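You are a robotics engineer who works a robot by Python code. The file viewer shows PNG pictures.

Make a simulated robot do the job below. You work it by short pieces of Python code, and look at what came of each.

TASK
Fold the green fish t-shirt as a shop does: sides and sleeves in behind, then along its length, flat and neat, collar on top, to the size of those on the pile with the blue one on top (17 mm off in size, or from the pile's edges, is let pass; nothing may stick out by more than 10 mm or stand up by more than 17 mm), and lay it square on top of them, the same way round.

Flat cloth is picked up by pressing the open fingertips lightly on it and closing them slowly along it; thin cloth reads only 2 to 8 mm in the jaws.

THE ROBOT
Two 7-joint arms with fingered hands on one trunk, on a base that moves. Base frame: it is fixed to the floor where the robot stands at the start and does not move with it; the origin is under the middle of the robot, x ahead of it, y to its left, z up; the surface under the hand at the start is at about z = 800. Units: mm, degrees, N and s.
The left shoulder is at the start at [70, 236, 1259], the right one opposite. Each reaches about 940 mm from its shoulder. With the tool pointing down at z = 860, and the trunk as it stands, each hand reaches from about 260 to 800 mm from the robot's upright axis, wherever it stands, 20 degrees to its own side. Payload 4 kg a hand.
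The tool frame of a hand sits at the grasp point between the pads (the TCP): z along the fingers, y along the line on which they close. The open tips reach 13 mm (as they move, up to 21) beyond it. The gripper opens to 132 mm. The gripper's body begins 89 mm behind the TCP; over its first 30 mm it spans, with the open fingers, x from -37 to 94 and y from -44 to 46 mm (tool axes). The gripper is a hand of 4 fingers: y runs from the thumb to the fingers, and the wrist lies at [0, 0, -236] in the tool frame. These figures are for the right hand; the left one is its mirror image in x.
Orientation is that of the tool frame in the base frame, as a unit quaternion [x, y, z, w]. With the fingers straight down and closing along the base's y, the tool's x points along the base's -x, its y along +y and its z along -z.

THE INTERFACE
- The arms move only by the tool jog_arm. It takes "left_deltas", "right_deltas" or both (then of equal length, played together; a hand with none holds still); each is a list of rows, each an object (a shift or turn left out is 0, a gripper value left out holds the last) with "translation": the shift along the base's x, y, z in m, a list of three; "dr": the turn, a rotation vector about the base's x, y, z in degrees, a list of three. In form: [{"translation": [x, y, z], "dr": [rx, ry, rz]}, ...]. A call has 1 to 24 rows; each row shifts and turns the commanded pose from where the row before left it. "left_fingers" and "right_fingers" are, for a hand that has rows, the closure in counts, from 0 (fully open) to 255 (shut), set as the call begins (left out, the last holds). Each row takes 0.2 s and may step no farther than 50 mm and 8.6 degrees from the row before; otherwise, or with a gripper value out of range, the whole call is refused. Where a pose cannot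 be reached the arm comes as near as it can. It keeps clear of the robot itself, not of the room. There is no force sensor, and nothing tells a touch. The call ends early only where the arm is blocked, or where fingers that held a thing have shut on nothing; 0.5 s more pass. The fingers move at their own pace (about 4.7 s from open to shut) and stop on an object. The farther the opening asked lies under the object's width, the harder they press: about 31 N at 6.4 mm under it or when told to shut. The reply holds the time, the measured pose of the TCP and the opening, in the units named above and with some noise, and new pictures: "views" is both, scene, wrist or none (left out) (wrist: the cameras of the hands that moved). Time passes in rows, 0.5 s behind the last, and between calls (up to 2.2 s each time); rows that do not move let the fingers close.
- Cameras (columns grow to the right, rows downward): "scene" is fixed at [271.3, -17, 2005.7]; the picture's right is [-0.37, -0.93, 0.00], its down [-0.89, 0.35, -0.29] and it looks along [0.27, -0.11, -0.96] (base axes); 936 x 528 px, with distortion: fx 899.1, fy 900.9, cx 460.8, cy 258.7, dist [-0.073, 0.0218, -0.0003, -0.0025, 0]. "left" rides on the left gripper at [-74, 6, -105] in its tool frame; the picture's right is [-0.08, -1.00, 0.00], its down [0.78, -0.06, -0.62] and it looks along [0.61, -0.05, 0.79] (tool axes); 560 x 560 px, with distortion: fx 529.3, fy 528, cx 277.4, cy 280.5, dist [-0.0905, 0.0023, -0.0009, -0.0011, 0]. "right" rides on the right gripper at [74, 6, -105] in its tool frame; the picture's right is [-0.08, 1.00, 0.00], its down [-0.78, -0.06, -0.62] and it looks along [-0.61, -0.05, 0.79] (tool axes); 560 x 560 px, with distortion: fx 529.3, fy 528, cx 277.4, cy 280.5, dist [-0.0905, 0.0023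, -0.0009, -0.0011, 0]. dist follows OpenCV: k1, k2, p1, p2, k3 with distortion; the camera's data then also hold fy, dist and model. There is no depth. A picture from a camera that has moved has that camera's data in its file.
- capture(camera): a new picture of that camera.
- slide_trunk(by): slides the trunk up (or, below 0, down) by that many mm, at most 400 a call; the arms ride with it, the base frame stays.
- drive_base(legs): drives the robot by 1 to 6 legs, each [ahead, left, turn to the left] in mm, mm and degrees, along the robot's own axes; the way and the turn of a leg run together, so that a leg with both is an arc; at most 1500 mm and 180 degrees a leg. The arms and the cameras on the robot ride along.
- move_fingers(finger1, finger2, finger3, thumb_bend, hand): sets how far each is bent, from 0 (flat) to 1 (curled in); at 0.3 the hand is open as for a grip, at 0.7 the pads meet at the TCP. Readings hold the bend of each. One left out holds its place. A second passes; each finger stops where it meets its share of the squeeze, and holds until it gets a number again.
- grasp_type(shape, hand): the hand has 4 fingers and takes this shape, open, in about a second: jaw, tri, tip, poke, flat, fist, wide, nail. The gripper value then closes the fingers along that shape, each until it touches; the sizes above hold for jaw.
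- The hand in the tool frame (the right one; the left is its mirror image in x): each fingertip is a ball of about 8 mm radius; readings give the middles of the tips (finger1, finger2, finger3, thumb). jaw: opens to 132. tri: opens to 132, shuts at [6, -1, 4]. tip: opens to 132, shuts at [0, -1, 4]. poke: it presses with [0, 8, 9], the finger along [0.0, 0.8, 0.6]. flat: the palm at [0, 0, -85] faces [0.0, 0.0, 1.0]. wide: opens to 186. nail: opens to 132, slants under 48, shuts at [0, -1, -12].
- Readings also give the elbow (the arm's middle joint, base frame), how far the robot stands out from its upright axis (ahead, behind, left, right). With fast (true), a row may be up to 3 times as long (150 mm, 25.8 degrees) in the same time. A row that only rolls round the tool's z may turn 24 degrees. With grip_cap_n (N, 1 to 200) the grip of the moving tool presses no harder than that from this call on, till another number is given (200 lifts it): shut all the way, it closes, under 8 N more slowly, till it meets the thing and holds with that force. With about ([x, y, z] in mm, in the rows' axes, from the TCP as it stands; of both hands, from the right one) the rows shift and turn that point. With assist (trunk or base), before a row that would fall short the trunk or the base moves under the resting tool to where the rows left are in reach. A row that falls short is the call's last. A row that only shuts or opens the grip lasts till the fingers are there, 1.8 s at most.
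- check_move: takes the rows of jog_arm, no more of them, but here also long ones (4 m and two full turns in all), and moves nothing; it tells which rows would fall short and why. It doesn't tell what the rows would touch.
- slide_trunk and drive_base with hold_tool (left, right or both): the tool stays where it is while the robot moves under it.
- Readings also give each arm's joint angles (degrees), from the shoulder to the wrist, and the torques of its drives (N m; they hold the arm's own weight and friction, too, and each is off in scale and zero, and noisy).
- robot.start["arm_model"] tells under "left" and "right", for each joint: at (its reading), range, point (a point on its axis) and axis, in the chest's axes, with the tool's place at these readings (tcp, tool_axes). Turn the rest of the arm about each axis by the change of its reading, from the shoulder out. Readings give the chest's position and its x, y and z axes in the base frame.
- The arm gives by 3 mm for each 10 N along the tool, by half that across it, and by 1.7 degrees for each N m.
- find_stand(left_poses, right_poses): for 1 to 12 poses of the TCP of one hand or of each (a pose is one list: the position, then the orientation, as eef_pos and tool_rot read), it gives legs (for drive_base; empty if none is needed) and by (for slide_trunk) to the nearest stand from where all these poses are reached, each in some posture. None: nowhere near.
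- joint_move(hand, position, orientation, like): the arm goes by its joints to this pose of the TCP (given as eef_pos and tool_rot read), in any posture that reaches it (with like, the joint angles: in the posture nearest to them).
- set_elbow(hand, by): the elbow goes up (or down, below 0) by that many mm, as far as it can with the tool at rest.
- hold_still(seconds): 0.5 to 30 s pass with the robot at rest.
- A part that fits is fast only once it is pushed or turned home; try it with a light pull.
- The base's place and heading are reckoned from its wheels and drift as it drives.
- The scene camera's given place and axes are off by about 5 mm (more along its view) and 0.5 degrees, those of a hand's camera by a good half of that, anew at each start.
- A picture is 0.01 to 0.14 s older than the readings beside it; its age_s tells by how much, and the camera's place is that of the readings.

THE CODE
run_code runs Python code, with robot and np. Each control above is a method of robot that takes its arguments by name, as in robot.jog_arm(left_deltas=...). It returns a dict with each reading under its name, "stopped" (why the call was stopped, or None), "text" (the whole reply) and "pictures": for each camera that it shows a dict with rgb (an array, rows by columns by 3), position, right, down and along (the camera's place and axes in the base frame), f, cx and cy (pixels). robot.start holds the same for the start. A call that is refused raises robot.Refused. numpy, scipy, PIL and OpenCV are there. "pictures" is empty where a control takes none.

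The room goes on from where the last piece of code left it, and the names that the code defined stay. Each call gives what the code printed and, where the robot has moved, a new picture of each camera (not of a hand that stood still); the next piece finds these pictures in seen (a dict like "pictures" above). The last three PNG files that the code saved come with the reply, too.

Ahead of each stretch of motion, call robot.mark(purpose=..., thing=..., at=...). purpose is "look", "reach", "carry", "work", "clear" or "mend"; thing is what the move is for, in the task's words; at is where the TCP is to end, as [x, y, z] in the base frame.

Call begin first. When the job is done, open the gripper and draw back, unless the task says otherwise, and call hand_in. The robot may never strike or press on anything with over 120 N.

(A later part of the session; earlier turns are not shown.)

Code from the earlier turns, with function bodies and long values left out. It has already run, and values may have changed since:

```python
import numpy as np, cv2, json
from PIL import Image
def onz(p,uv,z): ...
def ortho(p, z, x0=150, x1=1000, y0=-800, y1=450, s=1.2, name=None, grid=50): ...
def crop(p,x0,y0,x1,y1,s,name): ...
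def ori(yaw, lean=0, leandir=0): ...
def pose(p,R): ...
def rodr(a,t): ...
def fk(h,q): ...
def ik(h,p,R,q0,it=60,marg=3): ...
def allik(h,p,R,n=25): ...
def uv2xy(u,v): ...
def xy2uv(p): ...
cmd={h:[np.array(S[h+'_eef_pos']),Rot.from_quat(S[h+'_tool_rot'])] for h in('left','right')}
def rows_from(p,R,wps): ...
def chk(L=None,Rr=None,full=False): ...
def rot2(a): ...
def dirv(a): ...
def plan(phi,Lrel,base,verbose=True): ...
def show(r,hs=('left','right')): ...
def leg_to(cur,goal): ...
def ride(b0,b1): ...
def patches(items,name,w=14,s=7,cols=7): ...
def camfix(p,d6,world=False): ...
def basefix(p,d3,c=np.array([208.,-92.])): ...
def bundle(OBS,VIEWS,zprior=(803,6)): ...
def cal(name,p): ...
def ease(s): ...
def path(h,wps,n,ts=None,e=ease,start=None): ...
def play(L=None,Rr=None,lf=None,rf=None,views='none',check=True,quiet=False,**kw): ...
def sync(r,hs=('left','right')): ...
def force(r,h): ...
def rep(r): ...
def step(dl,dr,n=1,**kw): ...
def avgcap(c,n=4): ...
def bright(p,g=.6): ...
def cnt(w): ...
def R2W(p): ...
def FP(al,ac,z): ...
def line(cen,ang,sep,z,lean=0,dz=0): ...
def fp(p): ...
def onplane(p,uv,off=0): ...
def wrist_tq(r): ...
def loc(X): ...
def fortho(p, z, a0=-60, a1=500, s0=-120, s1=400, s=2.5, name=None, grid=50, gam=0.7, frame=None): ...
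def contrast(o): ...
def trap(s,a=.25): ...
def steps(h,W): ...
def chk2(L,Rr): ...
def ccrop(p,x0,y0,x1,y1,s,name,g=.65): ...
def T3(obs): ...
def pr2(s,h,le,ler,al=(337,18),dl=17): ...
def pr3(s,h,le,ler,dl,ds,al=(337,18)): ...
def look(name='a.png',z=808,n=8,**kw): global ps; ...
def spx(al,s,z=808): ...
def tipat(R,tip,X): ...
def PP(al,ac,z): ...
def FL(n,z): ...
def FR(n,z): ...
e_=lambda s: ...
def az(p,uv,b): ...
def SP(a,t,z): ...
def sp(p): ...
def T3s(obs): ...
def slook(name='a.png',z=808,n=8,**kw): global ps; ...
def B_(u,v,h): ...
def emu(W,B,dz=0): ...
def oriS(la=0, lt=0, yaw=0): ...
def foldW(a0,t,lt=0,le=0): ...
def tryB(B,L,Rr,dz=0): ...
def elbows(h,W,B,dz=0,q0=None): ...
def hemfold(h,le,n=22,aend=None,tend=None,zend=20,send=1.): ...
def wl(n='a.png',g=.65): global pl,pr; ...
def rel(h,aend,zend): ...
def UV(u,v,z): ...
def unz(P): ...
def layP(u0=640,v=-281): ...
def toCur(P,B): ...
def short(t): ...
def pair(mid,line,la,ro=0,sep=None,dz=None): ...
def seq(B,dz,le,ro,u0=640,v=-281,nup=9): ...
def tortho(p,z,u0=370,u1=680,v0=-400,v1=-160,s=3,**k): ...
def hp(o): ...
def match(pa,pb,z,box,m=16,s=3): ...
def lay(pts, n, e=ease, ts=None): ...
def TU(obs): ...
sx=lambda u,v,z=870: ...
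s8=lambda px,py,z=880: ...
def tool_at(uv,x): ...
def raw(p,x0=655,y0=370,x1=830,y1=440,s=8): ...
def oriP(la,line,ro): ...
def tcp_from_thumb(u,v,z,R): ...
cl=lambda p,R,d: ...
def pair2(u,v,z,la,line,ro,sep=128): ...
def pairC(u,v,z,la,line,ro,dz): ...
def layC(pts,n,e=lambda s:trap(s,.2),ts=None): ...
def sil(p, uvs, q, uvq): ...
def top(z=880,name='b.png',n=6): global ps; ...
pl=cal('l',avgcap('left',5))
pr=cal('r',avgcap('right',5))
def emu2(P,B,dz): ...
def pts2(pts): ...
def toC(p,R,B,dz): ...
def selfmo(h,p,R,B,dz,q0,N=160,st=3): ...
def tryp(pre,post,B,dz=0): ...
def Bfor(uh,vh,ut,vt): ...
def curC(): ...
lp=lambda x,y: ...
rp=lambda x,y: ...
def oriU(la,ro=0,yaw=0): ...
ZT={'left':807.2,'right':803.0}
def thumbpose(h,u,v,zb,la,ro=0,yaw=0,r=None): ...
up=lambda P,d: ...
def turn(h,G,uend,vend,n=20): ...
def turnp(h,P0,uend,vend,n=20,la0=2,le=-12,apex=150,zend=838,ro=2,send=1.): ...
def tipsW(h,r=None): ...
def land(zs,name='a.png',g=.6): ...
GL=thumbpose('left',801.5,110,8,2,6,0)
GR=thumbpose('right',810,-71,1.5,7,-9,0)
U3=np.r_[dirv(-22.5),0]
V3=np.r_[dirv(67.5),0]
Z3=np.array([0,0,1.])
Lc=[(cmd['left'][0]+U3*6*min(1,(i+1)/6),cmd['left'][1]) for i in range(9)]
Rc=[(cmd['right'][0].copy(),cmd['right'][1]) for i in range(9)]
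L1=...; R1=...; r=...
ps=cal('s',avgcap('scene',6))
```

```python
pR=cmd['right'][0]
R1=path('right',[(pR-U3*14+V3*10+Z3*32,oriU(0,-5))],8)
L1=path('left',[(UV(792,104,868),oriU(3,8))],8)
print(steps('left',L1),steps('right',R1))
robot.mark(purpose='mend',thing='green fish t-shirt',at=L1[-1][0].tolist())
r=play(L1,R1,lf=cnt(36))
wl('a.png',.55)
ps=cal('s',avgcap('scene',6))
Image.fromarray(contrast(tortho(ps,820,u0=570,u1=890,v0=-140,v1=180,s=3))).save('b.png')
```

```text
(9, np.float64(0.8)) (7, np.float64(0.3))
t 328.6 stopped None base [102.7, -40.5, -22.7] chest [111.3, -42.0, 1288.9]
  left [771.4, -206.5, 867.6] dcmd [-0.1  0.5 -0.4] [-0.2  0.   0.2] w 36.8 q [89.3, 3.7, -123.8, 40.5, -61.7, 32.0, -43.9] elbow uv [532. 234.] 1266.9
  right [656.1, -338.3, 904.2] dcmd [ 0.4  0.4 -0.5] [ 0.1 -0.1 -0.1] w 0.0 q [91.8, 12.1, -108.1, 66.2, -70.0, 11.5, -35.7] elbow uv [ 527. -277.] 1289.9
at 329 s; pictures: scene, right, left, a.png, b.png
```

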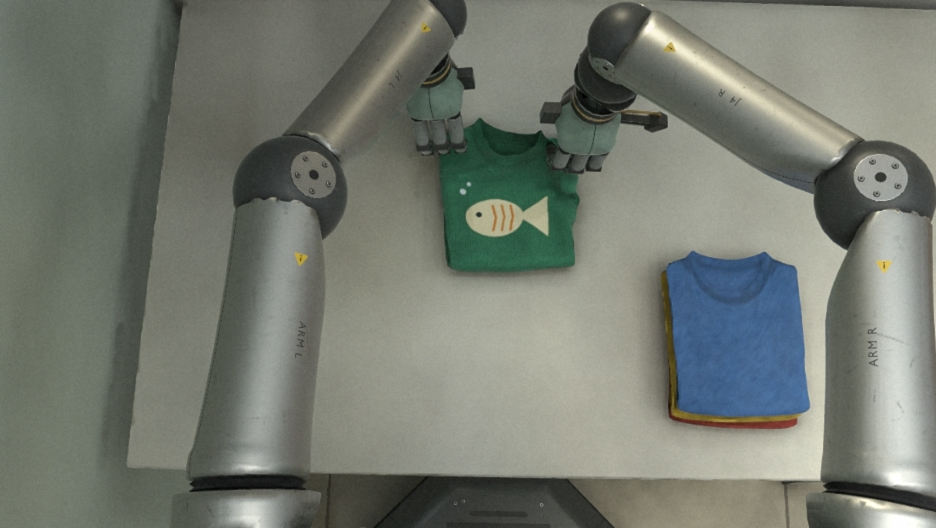

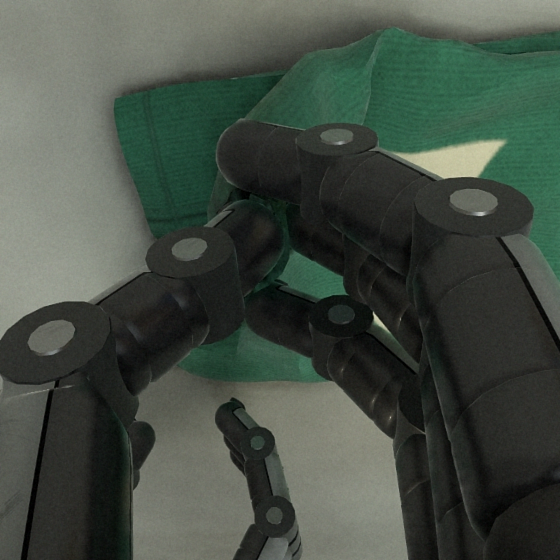

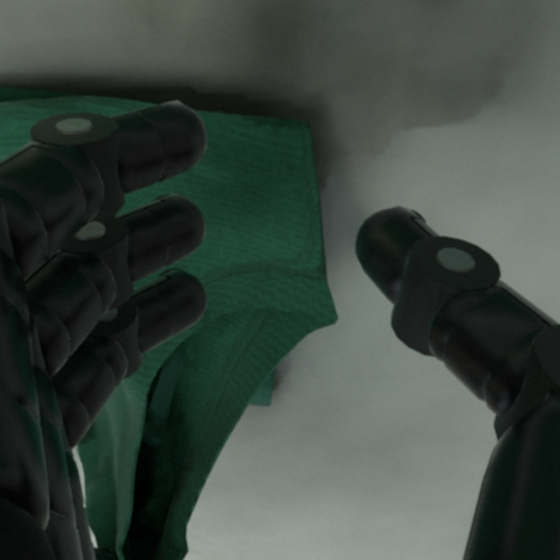

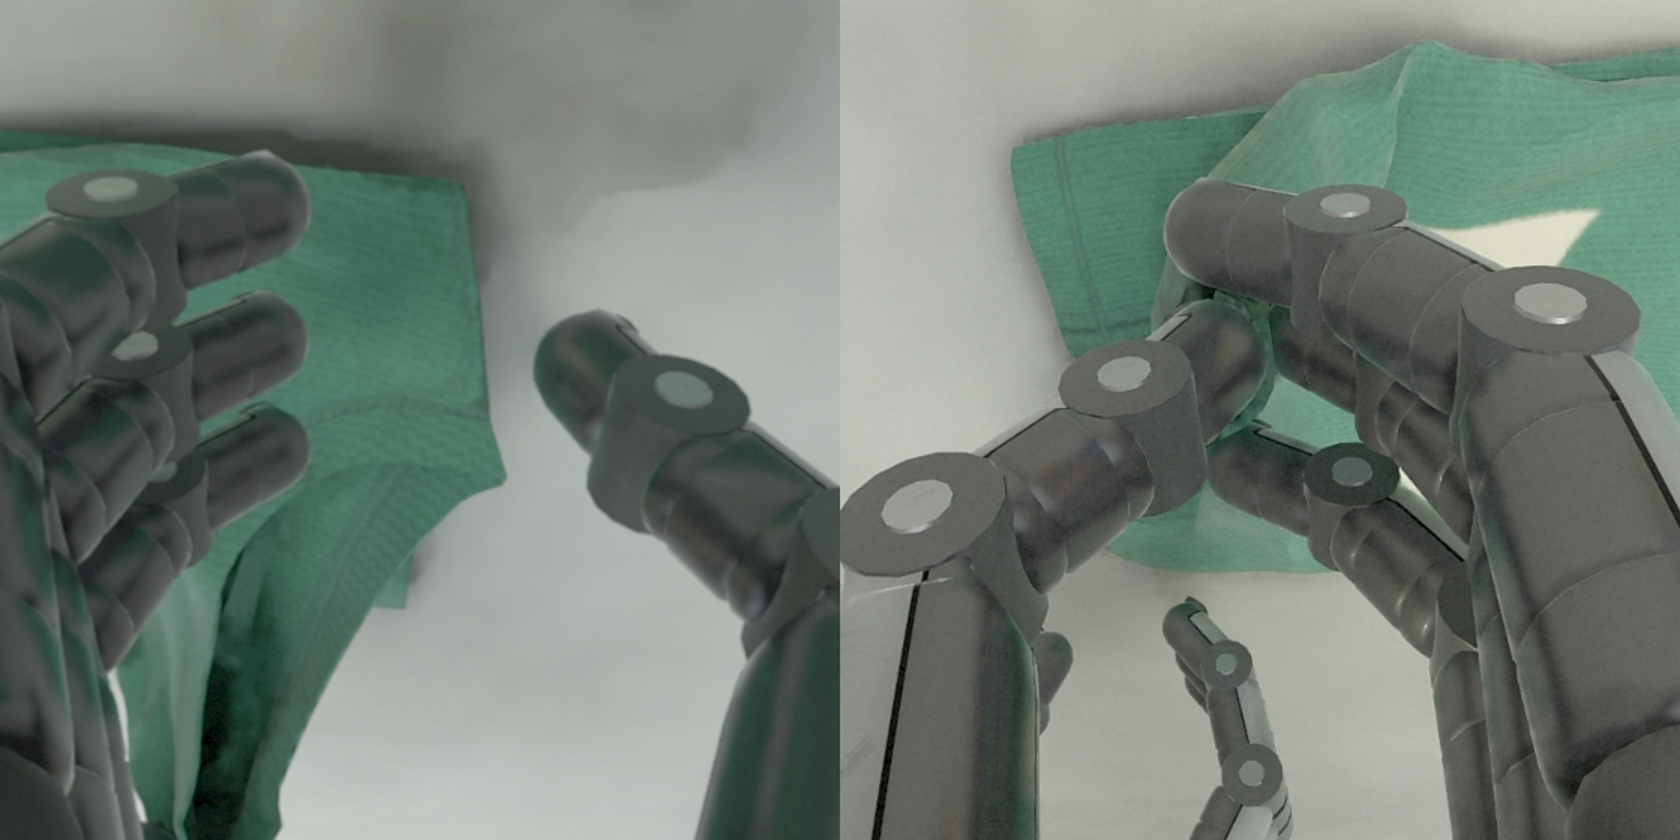

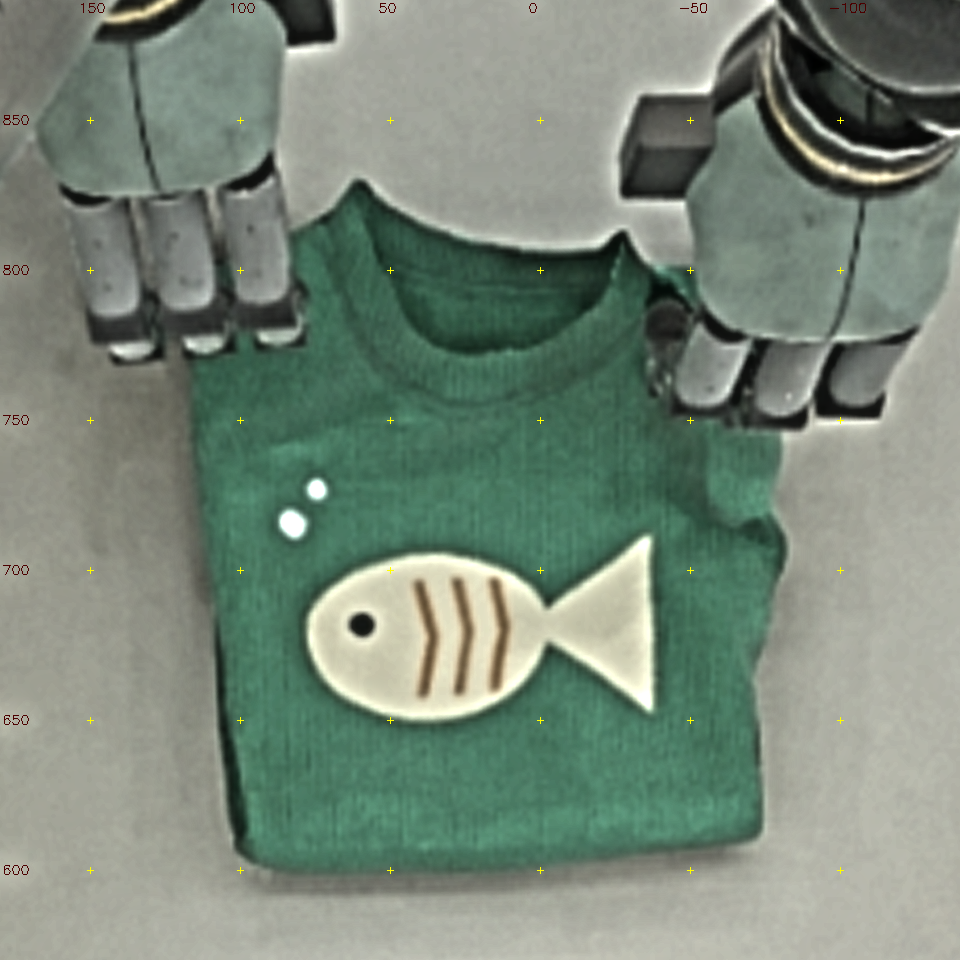

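```python
print('tipL',TU([(pl,lp(507,482)),(ps,sx(830.5,60.5,820))]),'neckbase',TU([(pl,lp(491,413)),(ps,sx(818,71,820))]))
print('hemR corner left cam z=810',xy2uv(onz(pl,lp(406,608),810)),'right cam z=806',xy2uv(onz(pr,rp(1013,148),806)))
for z in(815,822,829,836): print(z,'corner',xy2uv(onz(pl,lp(465,184),z)).round(1),'seam mid',xy2uv(onz(pl,lp(479,300),z)).round(1))
ccrop(pl,200,60,400,340,4,'c.png',.5)
```

```text
tipL ([814.2, 61.2], np.float64(852.3), [0.7, 0.7]) neckbase ([808.3, 71.1], np.float64(841.6), [0.4, 0.4])
hemR corner left cam z=810 [800.61444467 -63.44308596] right cam z=806 [802.04716299 -59.24078267]
815 corner [797.4 108.2] seam mid [804.6  79.8]
822 corner [796.9 112. ] seam mid [803.8  85. ]
829 corner [796.5 115.8] seam mid [803.   90.2]
836 corner [796.1 119.6] seam mid [802.2  95.4]
at 329 s; pictures: c.png
```

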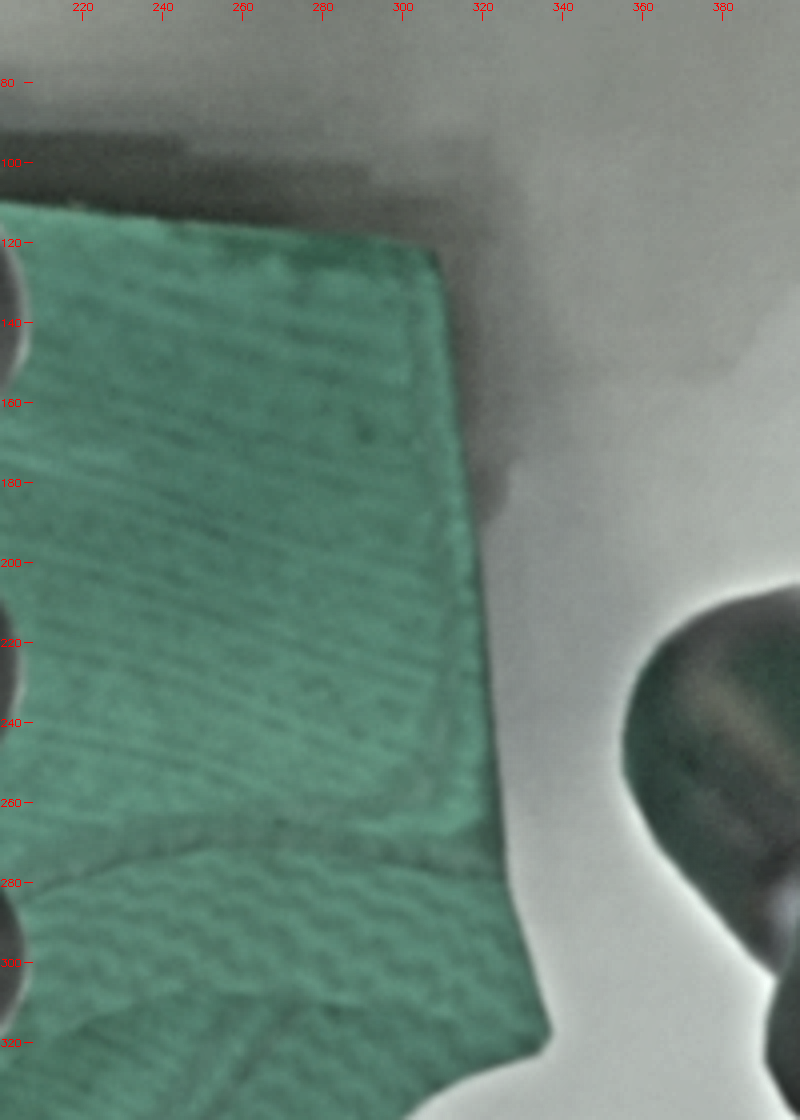

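```python
R=oriU(1,9);th=np.array([0.8,-31.8,4.3])
G=(UV(816,97,829)-R.apply(th),R)
L1=path('left',[up(G,14),G],7,ts=[0,.55,1])
print(steps('left',L1),short(chk2(L1,None)))
r=play(L1,None,lf=cnt(44))
print([(xy2uv(T).round(1).tolist(),round(T[2]-8-ZT['left'],1)) for T in tipsW('left')])
wl('a.png',.55)
```

```text
(8, np.float64(0.8)) every row is in reach
t 330.7 stopped None base [102.7, -40.5, -22.7] chest [111.2, -42.1, 1288.9]
  left [761.4, -209.9, 833.2] dcmd [-0.6 -0.1 -0.5] [-0.1  0.1 -0.2] w 43.5 q [86.2, 6.5, -120.8, 45.1, -57.6, 25.4, -42.1] elbow uv [530. 250.] 1250.0
  right [656.1, -338.4, 904.2] dcmd [ 0.4  0.3 -0.5] [ 0.1 -0.1 -0.1] w 0.0 q [91.8, 12.0, -108.1, 66.2, -70.0, 11.5, -35.7] elbow uv [ 528. -277.] 1290.0
[([753.2, 119.4], np.float64(10.1)), ([753.7, 95.9], np.float64(13.8)), ([754.9, 73.6], np.float64(16.7)), ([814.2, 97.8], np.float64(15.1))]
at 331 s; pictures: scene, left, a.png
```

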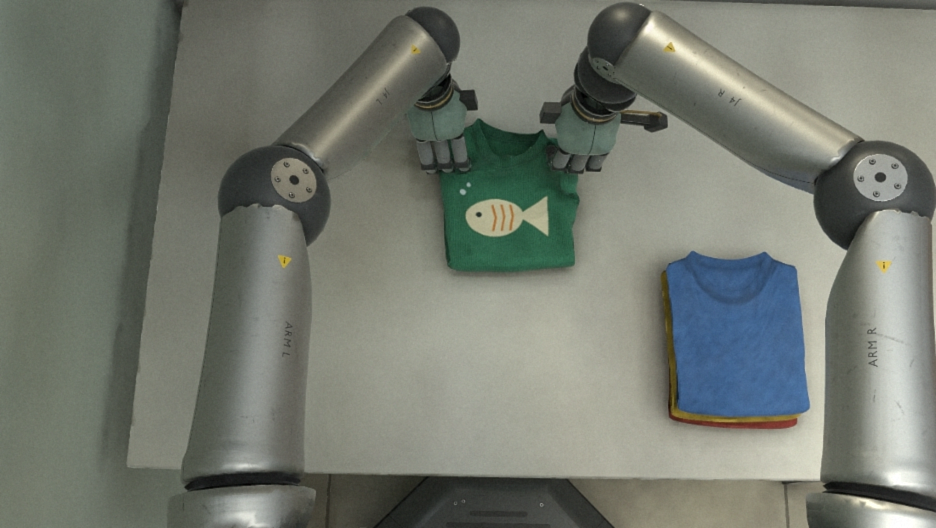

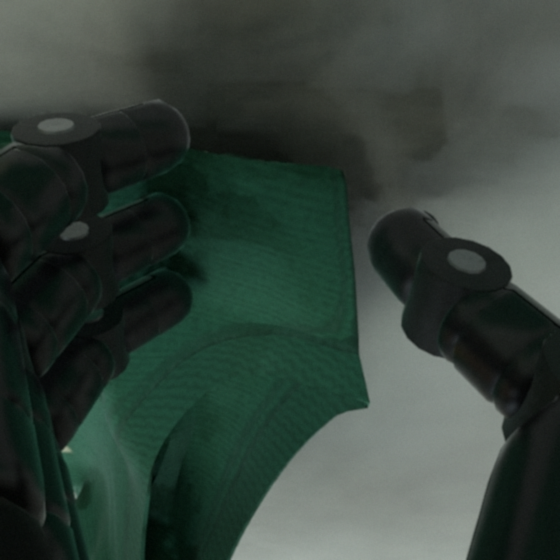

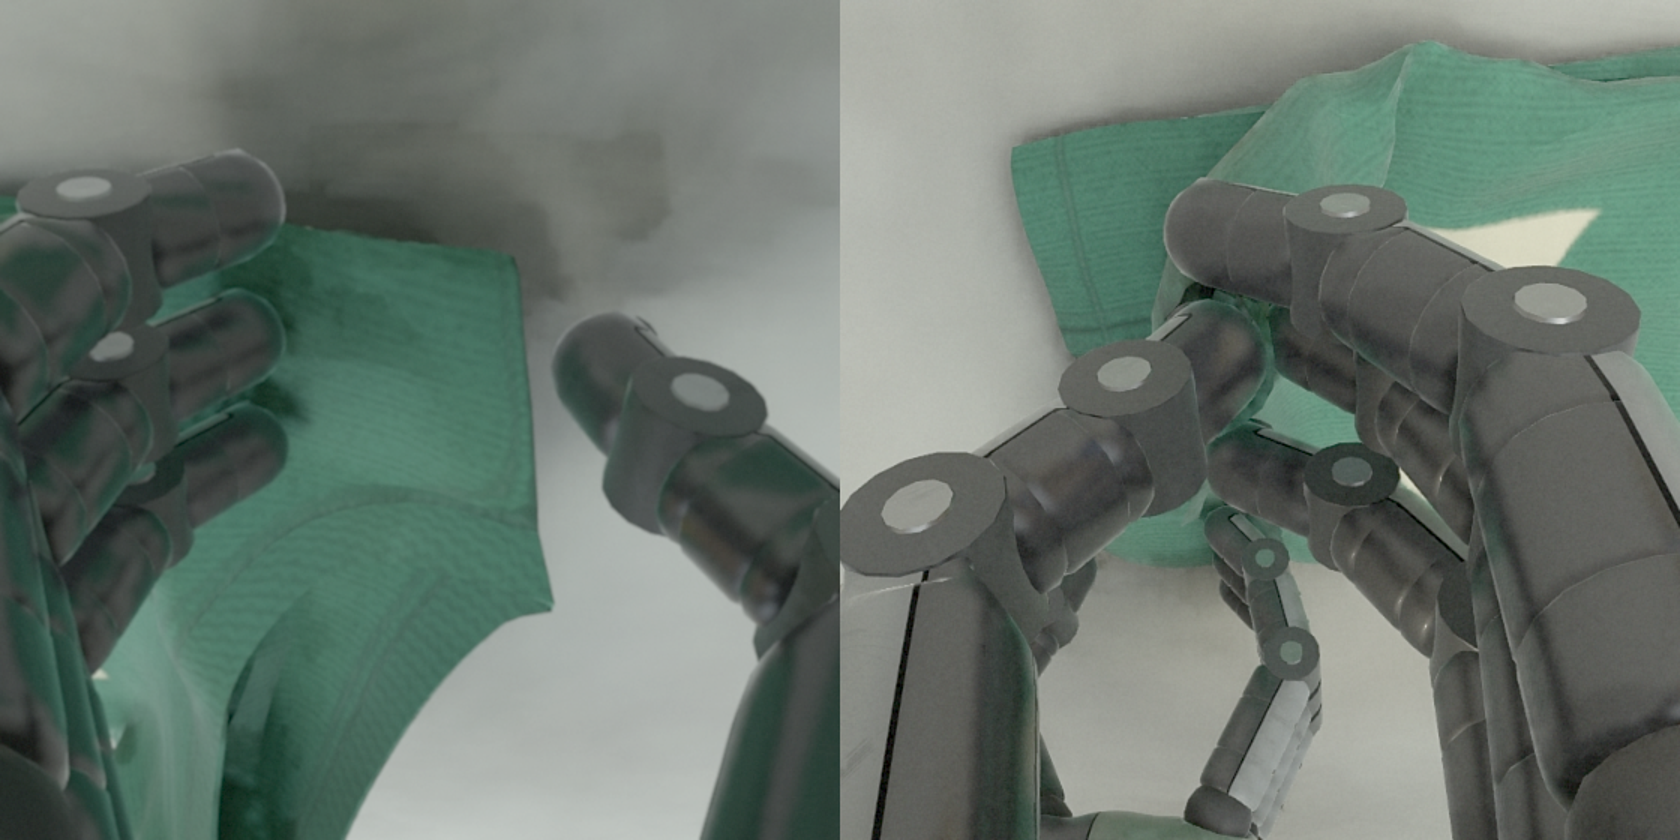

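```python
for nm,px,v in(('corner',(516,258),116),('neck',(537,522),71),('tip',(553,609),61)):
    zs=np.arange(810,870,.5);P=[xy2uv(onz(pl,lp(*px),z)) for z in zs];i=np.argmin([abs(p[1]-v) for p in P]);print(nm,P[i].round(1),zs[i])
pL=cmd['left'][0].copy();R=cmd['left'][1]
Lc=[(pL-Z3*3*min(1,(i+1)/1)-U3*10*min(1,(i+1)/7),R) for i in range(10)]
r=play(Lc,None,lf=255,check=False)
print(r['left_fingertips'])
wl('c.png',.55)
if not r['stopped']:
    pL=cmd['left'][0]
    L1=path('left',[(pL-U3*5+Z3*14,oriU(1,8)),(UV(742,100,895),oriU(0,5))],8)
    r=play(L1,None)
wl('a.png',.55)
```

```text
corner [795.8 116.2] 828.0
neck [807.3  71. ] 841.5
tip [811.5  61.3] 853.0
t 333.3 stopped None base [102.7, -40.5, -22.7] chest [111.0, -41.9, 1288.9]
  left [752.1, -206.7, 830.9] dcmd [-0.6 -0.7  0.2] [-0.1  0.1 -0.2] w 0.0 q [86.3, 8.6, -119.4, 49.5, -57.5, 22.6, -40.8] elbow uv [530. 262.] 1252.0
  right [656.1, -338.3, 904.2] dcmd [ 0.4  0.4 -0.5] [ 0.1 -0.1 -0.1] w 0.0 q [91.8, 12.0, -108.1, 66.1, -70.0, 11.5, -35.7] elbow uv [ 528. -277.] 1290.0
[[-23.1, -4.4, 3.2], [-0.1, 9.8, 8.0], [23.2, -1.7, 3.9], [-0.4, -7.9, 4.9]]
t 336.1 stopped None base [102.7, -40.5, -22.7] chest [111.1, -41.9, 1288.9]
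  left [723.4, -192.5, 894.2] dcmd [-0.4 -0.9 -0.8] [-0.2  0.4  0.1] w 0.0 q [94.0, 15.0, -114.9, 68.2, -64.6, 15.2, -32.7] elbow uv [527. 299.] 1300.1
  right [656.1, -338.2, 904.2] dcmd [ 0.4  0.5 -0.5] [ 0.1 -0.1 -0.1] w 0.0 q [91.8, 12.0, -108.1, 66.2, -70.0, 11.5, -35.7] elbow uv [ 528. -277.] 1290.0
at 336 s; pictures: scene, left, c.png, a.png
```

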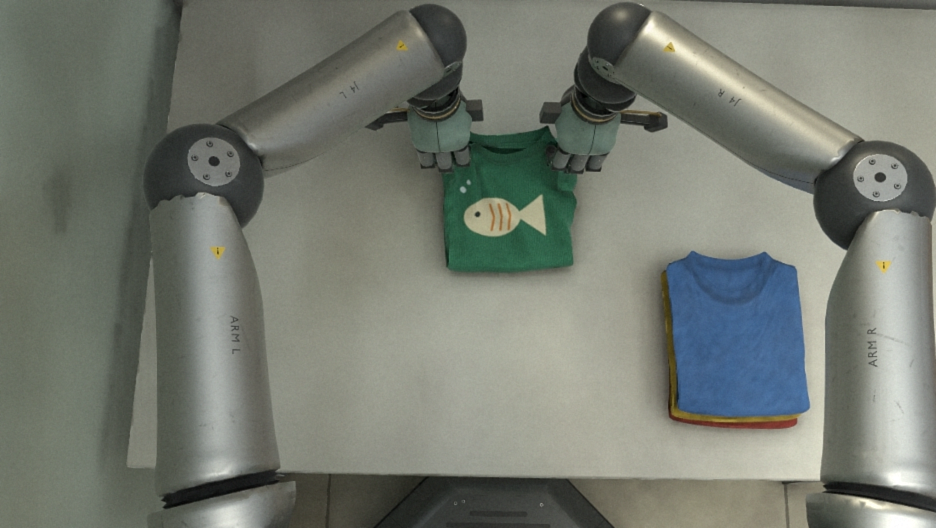

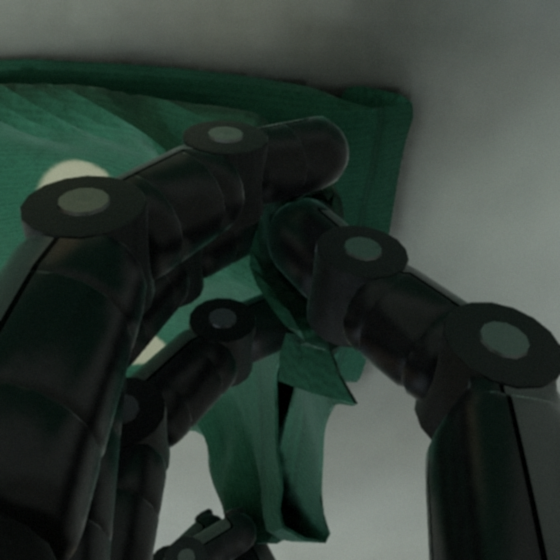

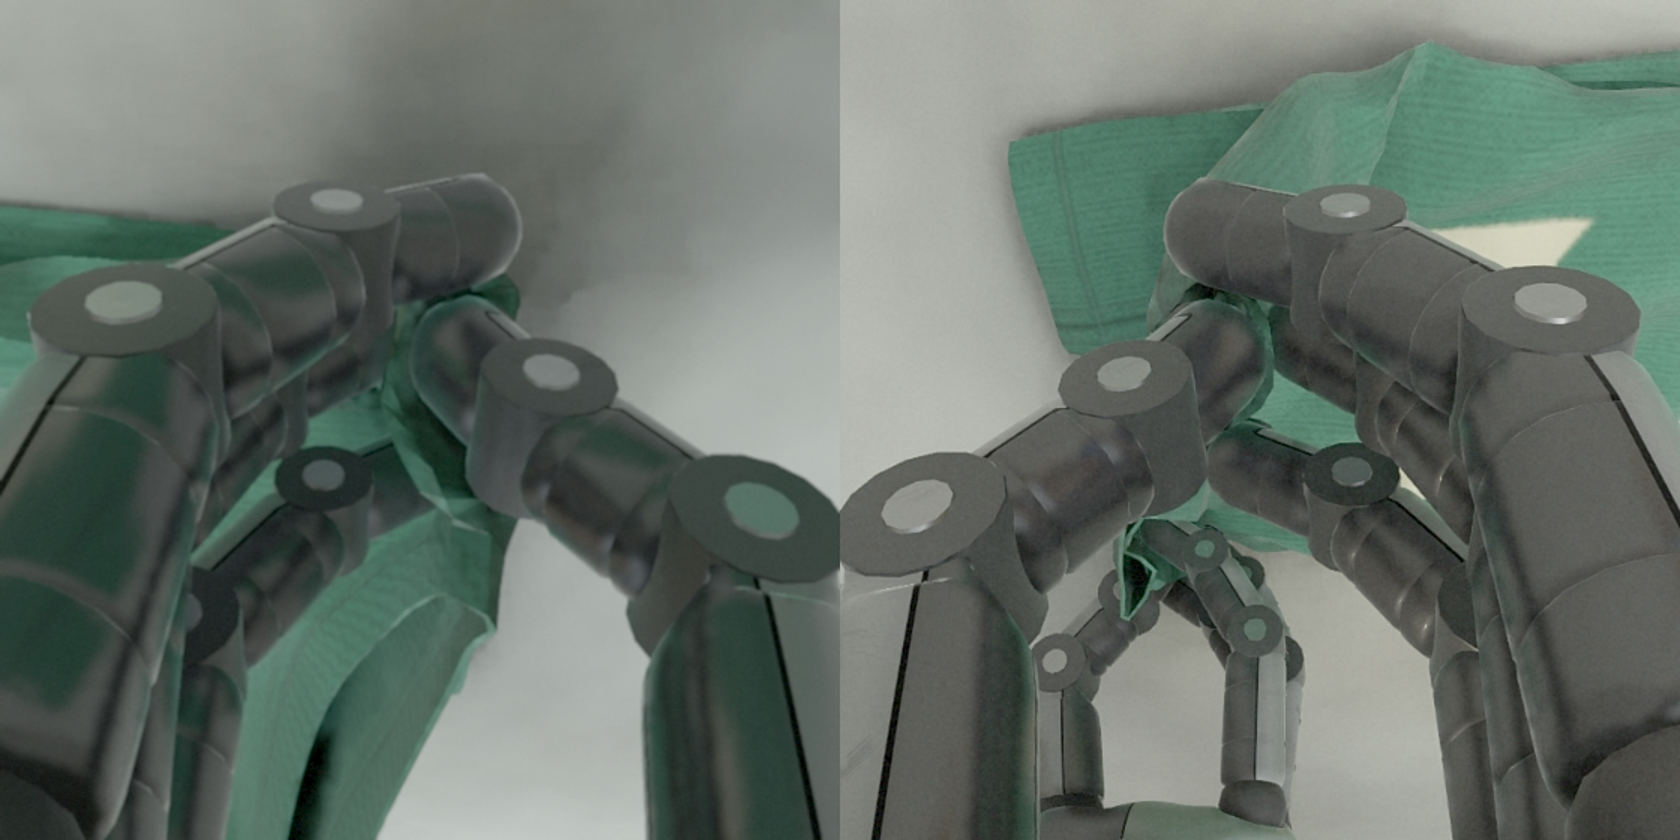

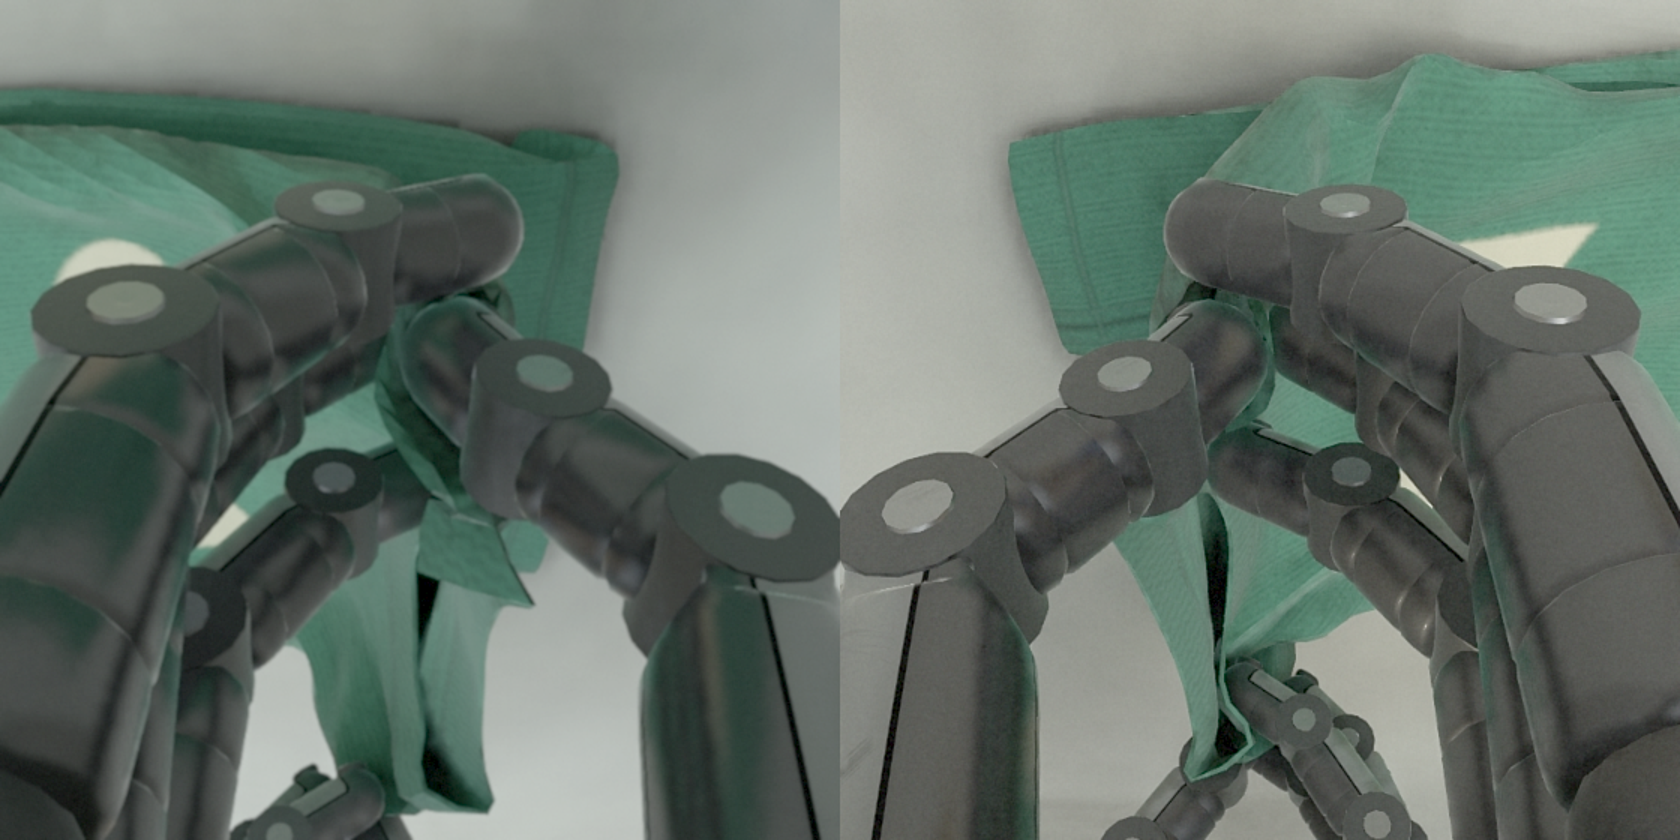

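```python
def tpath(h,pts,n,e=lambda s:trap(s,.2)):
    return path(h,[(UV(u,v,z),oriU(la,ro,yw)) for u,v,z,la,ro,yw in pts],n,e=e)
L1=tpath('left',[(640,94,964,-3,4,1),(595,91,974,-4,4,2),(550,87,957,-5,4,2),(470,80,890,-7,3,3),(406,76,839,-8,3,3)],20)
R1=tpath('right',[(650,-73,962,-3,-4,1),(608,-78,970,-4,-4,2),(563,-82,953,-5,-4,2),(485,-89,886,-7,-3,3),(422,-94,835,-8,-3,3)],20)
relL=[(UV(390,75,848),oriU(-6,3,3)),(UV(374,74,866),oriU(-3,3,3))];relR=[(UV(405,-95,844),oriU(-6,-3,3)),(UV(388,-96,862),oriU(-3,-3,3))]
print(steps('left',L1),steps('right',R1),short(chk2(L1+relL,R1+relR)))
```

```text
(26, np.float64(0.9)) (24, np.float64(0.8)) every row is in reach
at 336 s; pictures: scene
```

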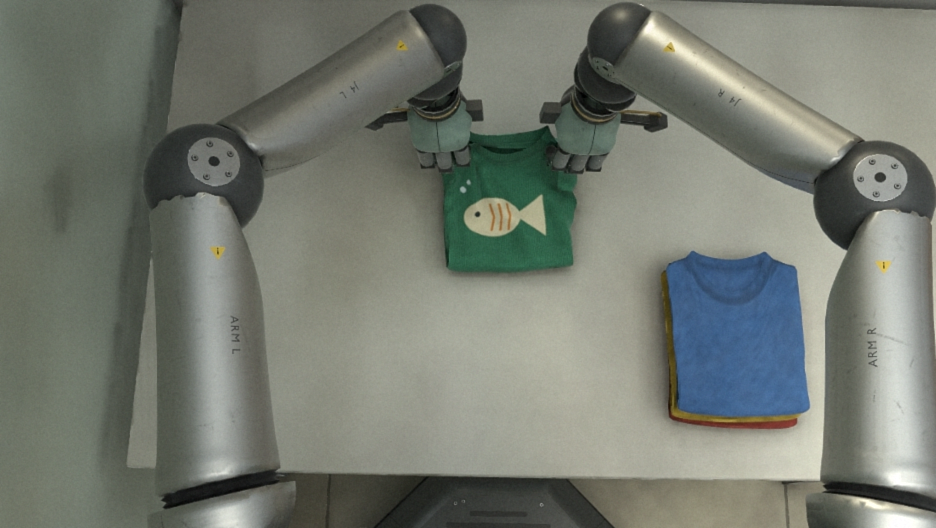

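```python
robot.mark(purpose='mend',thing='green fish t-shirt',at=UV(414,-9,837).tolist())
r=play(L1,R1)
wl('a.png',.55)
ps=cal('s',avgcap('scene',6))
Image.fromarray(contrast(tortho(ps,812,u0=330,u1=850,v0=-180,v1=200,s=2.4))).save('b.png')
```

```text
t 340.8 stopped None base [102.7, -40.5, -22.7] chest [109.0, -41.8, 1287.8]
  left [403.0, -86.3, 838.9] dcmd [-1.2 -1.1 -0.1] [-0.  -0.1 -0.2] w 0.0 q [87.3, 13.7, -121.7, 134.7, -69.2, -32.9, 31.8] elbow uv [527. 294.] 1255.2
  right [353.5, -247.8, 835.5] dcmd [-0.4  0.5  0.5] [-0.1  0.3 -0.2] w 0.0 q [85.2, 22.7, -119.5, 133.9, -68.9, -32.8, 13.1] elbow uv [ 510. -342.] 1244.7
at 341 s; pictures: scene, right, left, a.png, b.png
```

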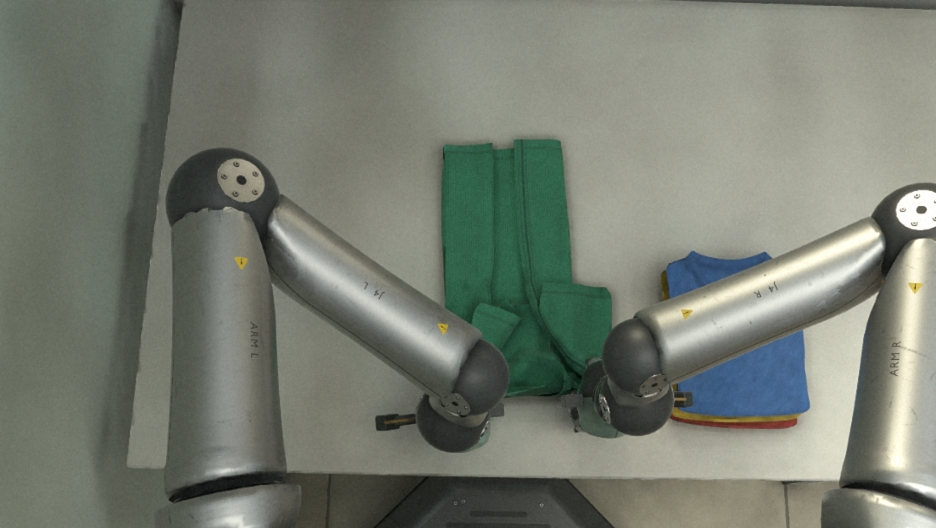

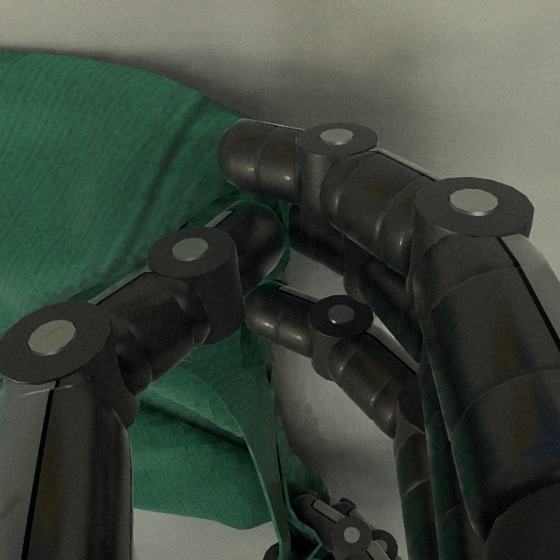

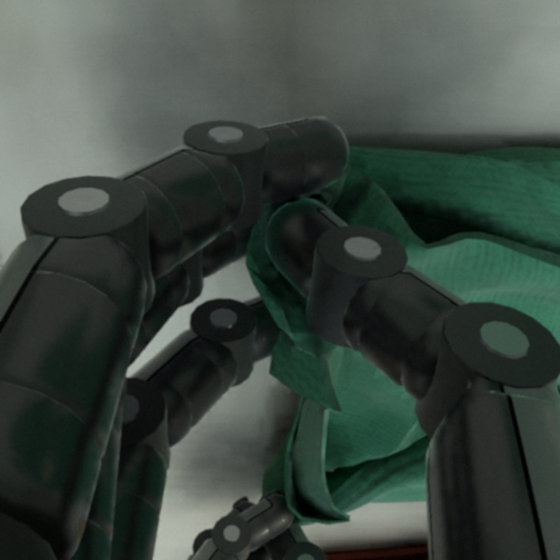

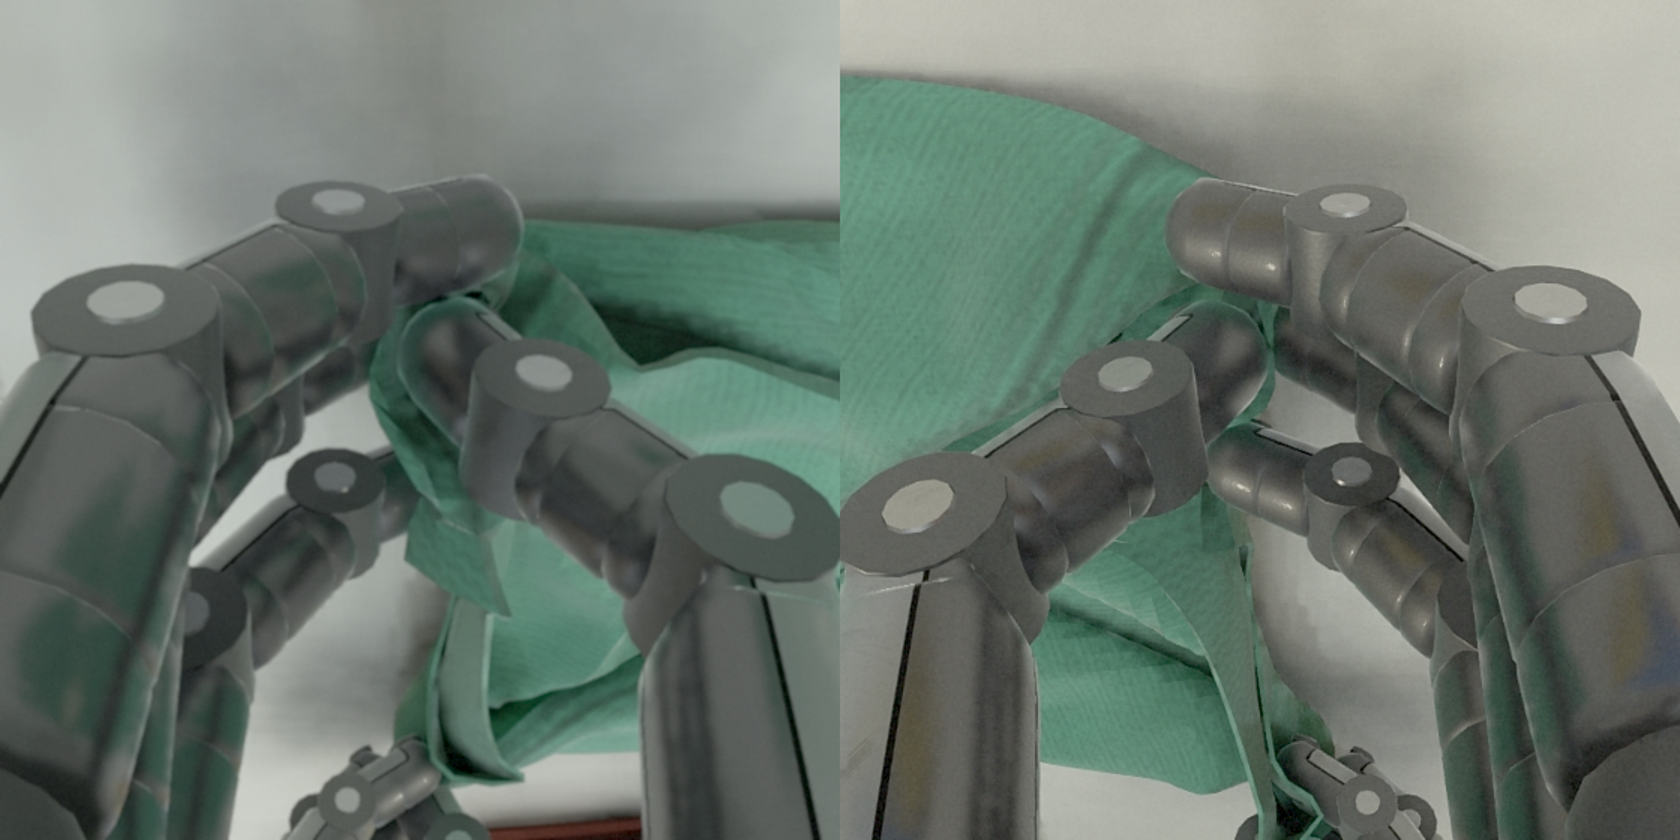

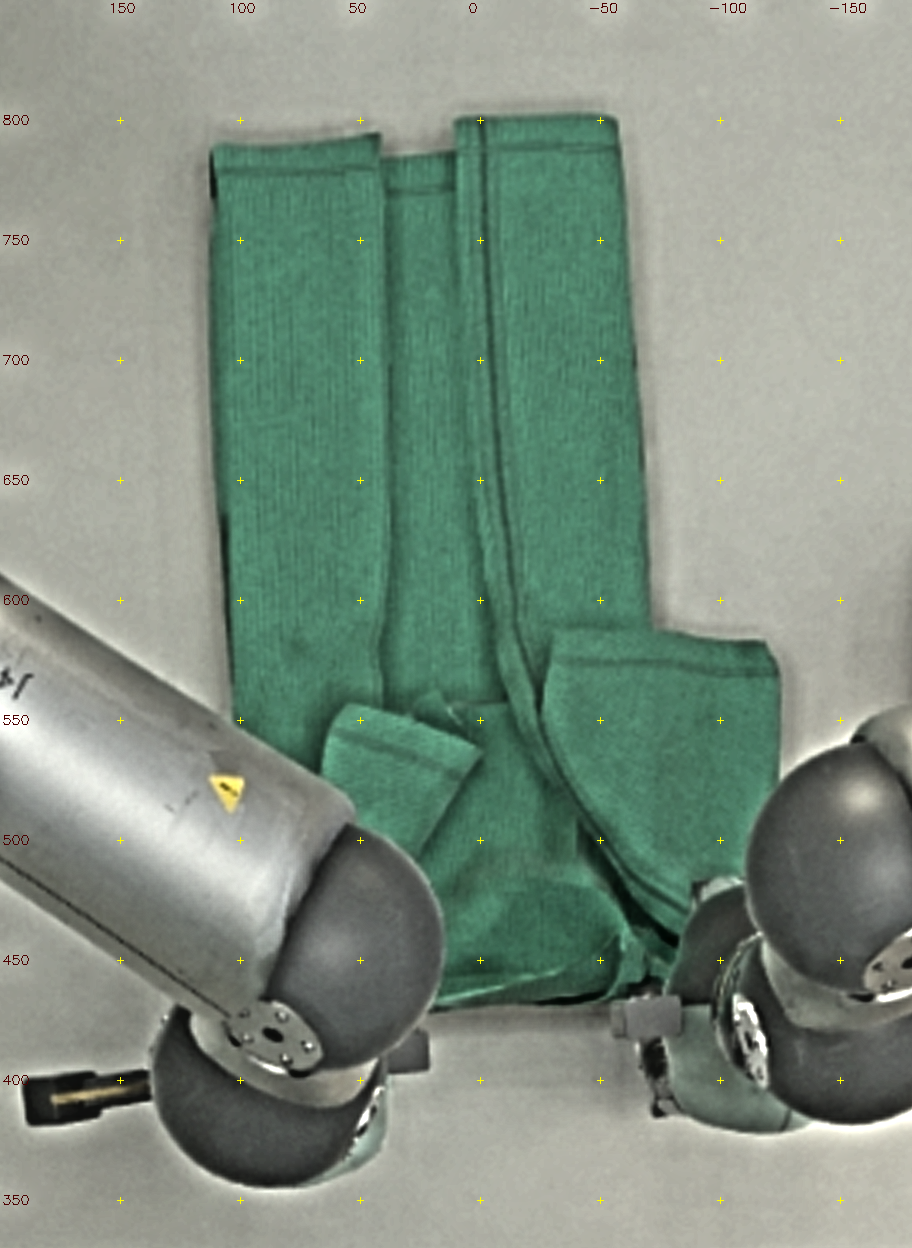

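```python
uL=406;uR=422
L1=path('left',[(UV(uL-6,76,839),oriU(-8,3,3)),(UV(uL-11,75,842),oriU(-8,3,3)),(UV(uL-20,75,850),oriU(-6,3,3)),(UV(uL-34,76,868),oriU(-3,3,3)),(UV(uL-22,110,895),oriU(0,6,3)),(UV(uL+20,175,900),oriU(0,8,3))],16,ts=[0,.12,.25,.4,.58,.78,1],e=lambda s:s)
R1=path('right',[(UV(uR-6,-94,835),oriU(-8,-3,3)),(UV(uR-11,-95,838),oriU(-8,-3,3)),(UV(uR-20,-95,846),oriU(-6,-3,3)),(UV(uR-36,-96,864),oriU(-3,-3,3)),(UV(uR-34,-120,893),oriU(0,-6,3)),(UV(uR-10,-160,905),oriU(0,-8,3))],16,ts=[0,.12,.25,.4,.58,.78,1],e=lambda s:s)
print(steps('left',L1),steps('right',R1),short(chk2(L1,R1)))
```

```text
(27, np.float64(1.5)) (16, np.float64(1.6)) every row is in reach
at 341 s; pictures: scene
```

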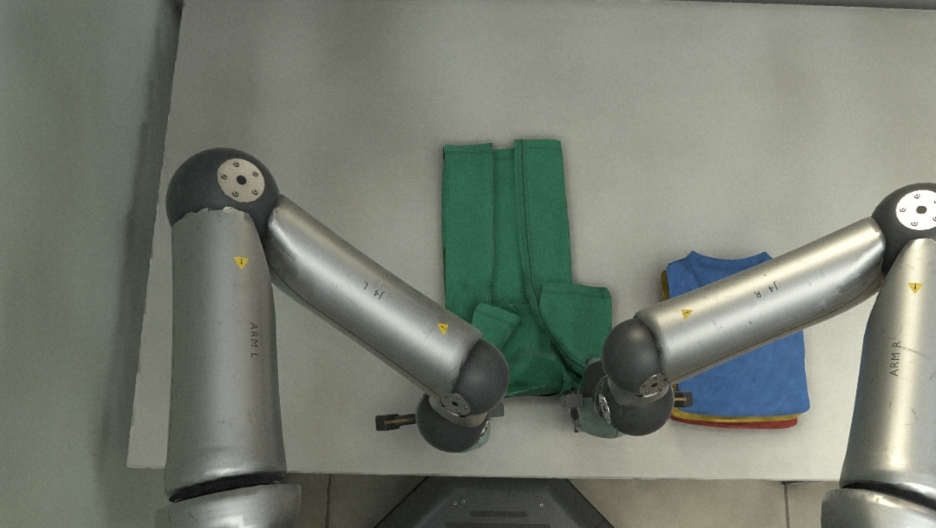

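```python
robot.mark(purpose='clear',thing='green fish t-shirt',at=UV(420,8,902).tolist())
r=play(L1,R1,lf=cnt(36),rf=cnt(36))
wl('a.png',.55)
ps=cal('s',avgcap('scene',8))
Image.fromarray(contrast(tortho(ps,812,u0=330,u1=650,v0=-170,v1=170,s=3.6))).save('b.png')
```

```text
t 344.8 stopped None base [102.7, -40.5, -22.7] chest [108.7, -41.1, 1287.5]
  left [459.3, -1.5, 900.0] dcmd [-1.2 -0.2  0. ] [-0.   0.2 -0.2] w 35.5 q [80.9, 53.1, -99.2, 142.1, -75.8, -16.5, 0.7] elbow uv [414. 497.] 1246.2
  right [319.2, -305.3, 905.1] dcmd [-0.2  0.2  0.1] [-0.1 -0.   0.1] w 37.0 q [77.2, 51.0, -93.9, 143.6, -80.1, -15.6, -4.2] elbow uv [ 417. -483.] 1231.9
at 345 s; pictures: scene, right, left, a.png, b.png
```

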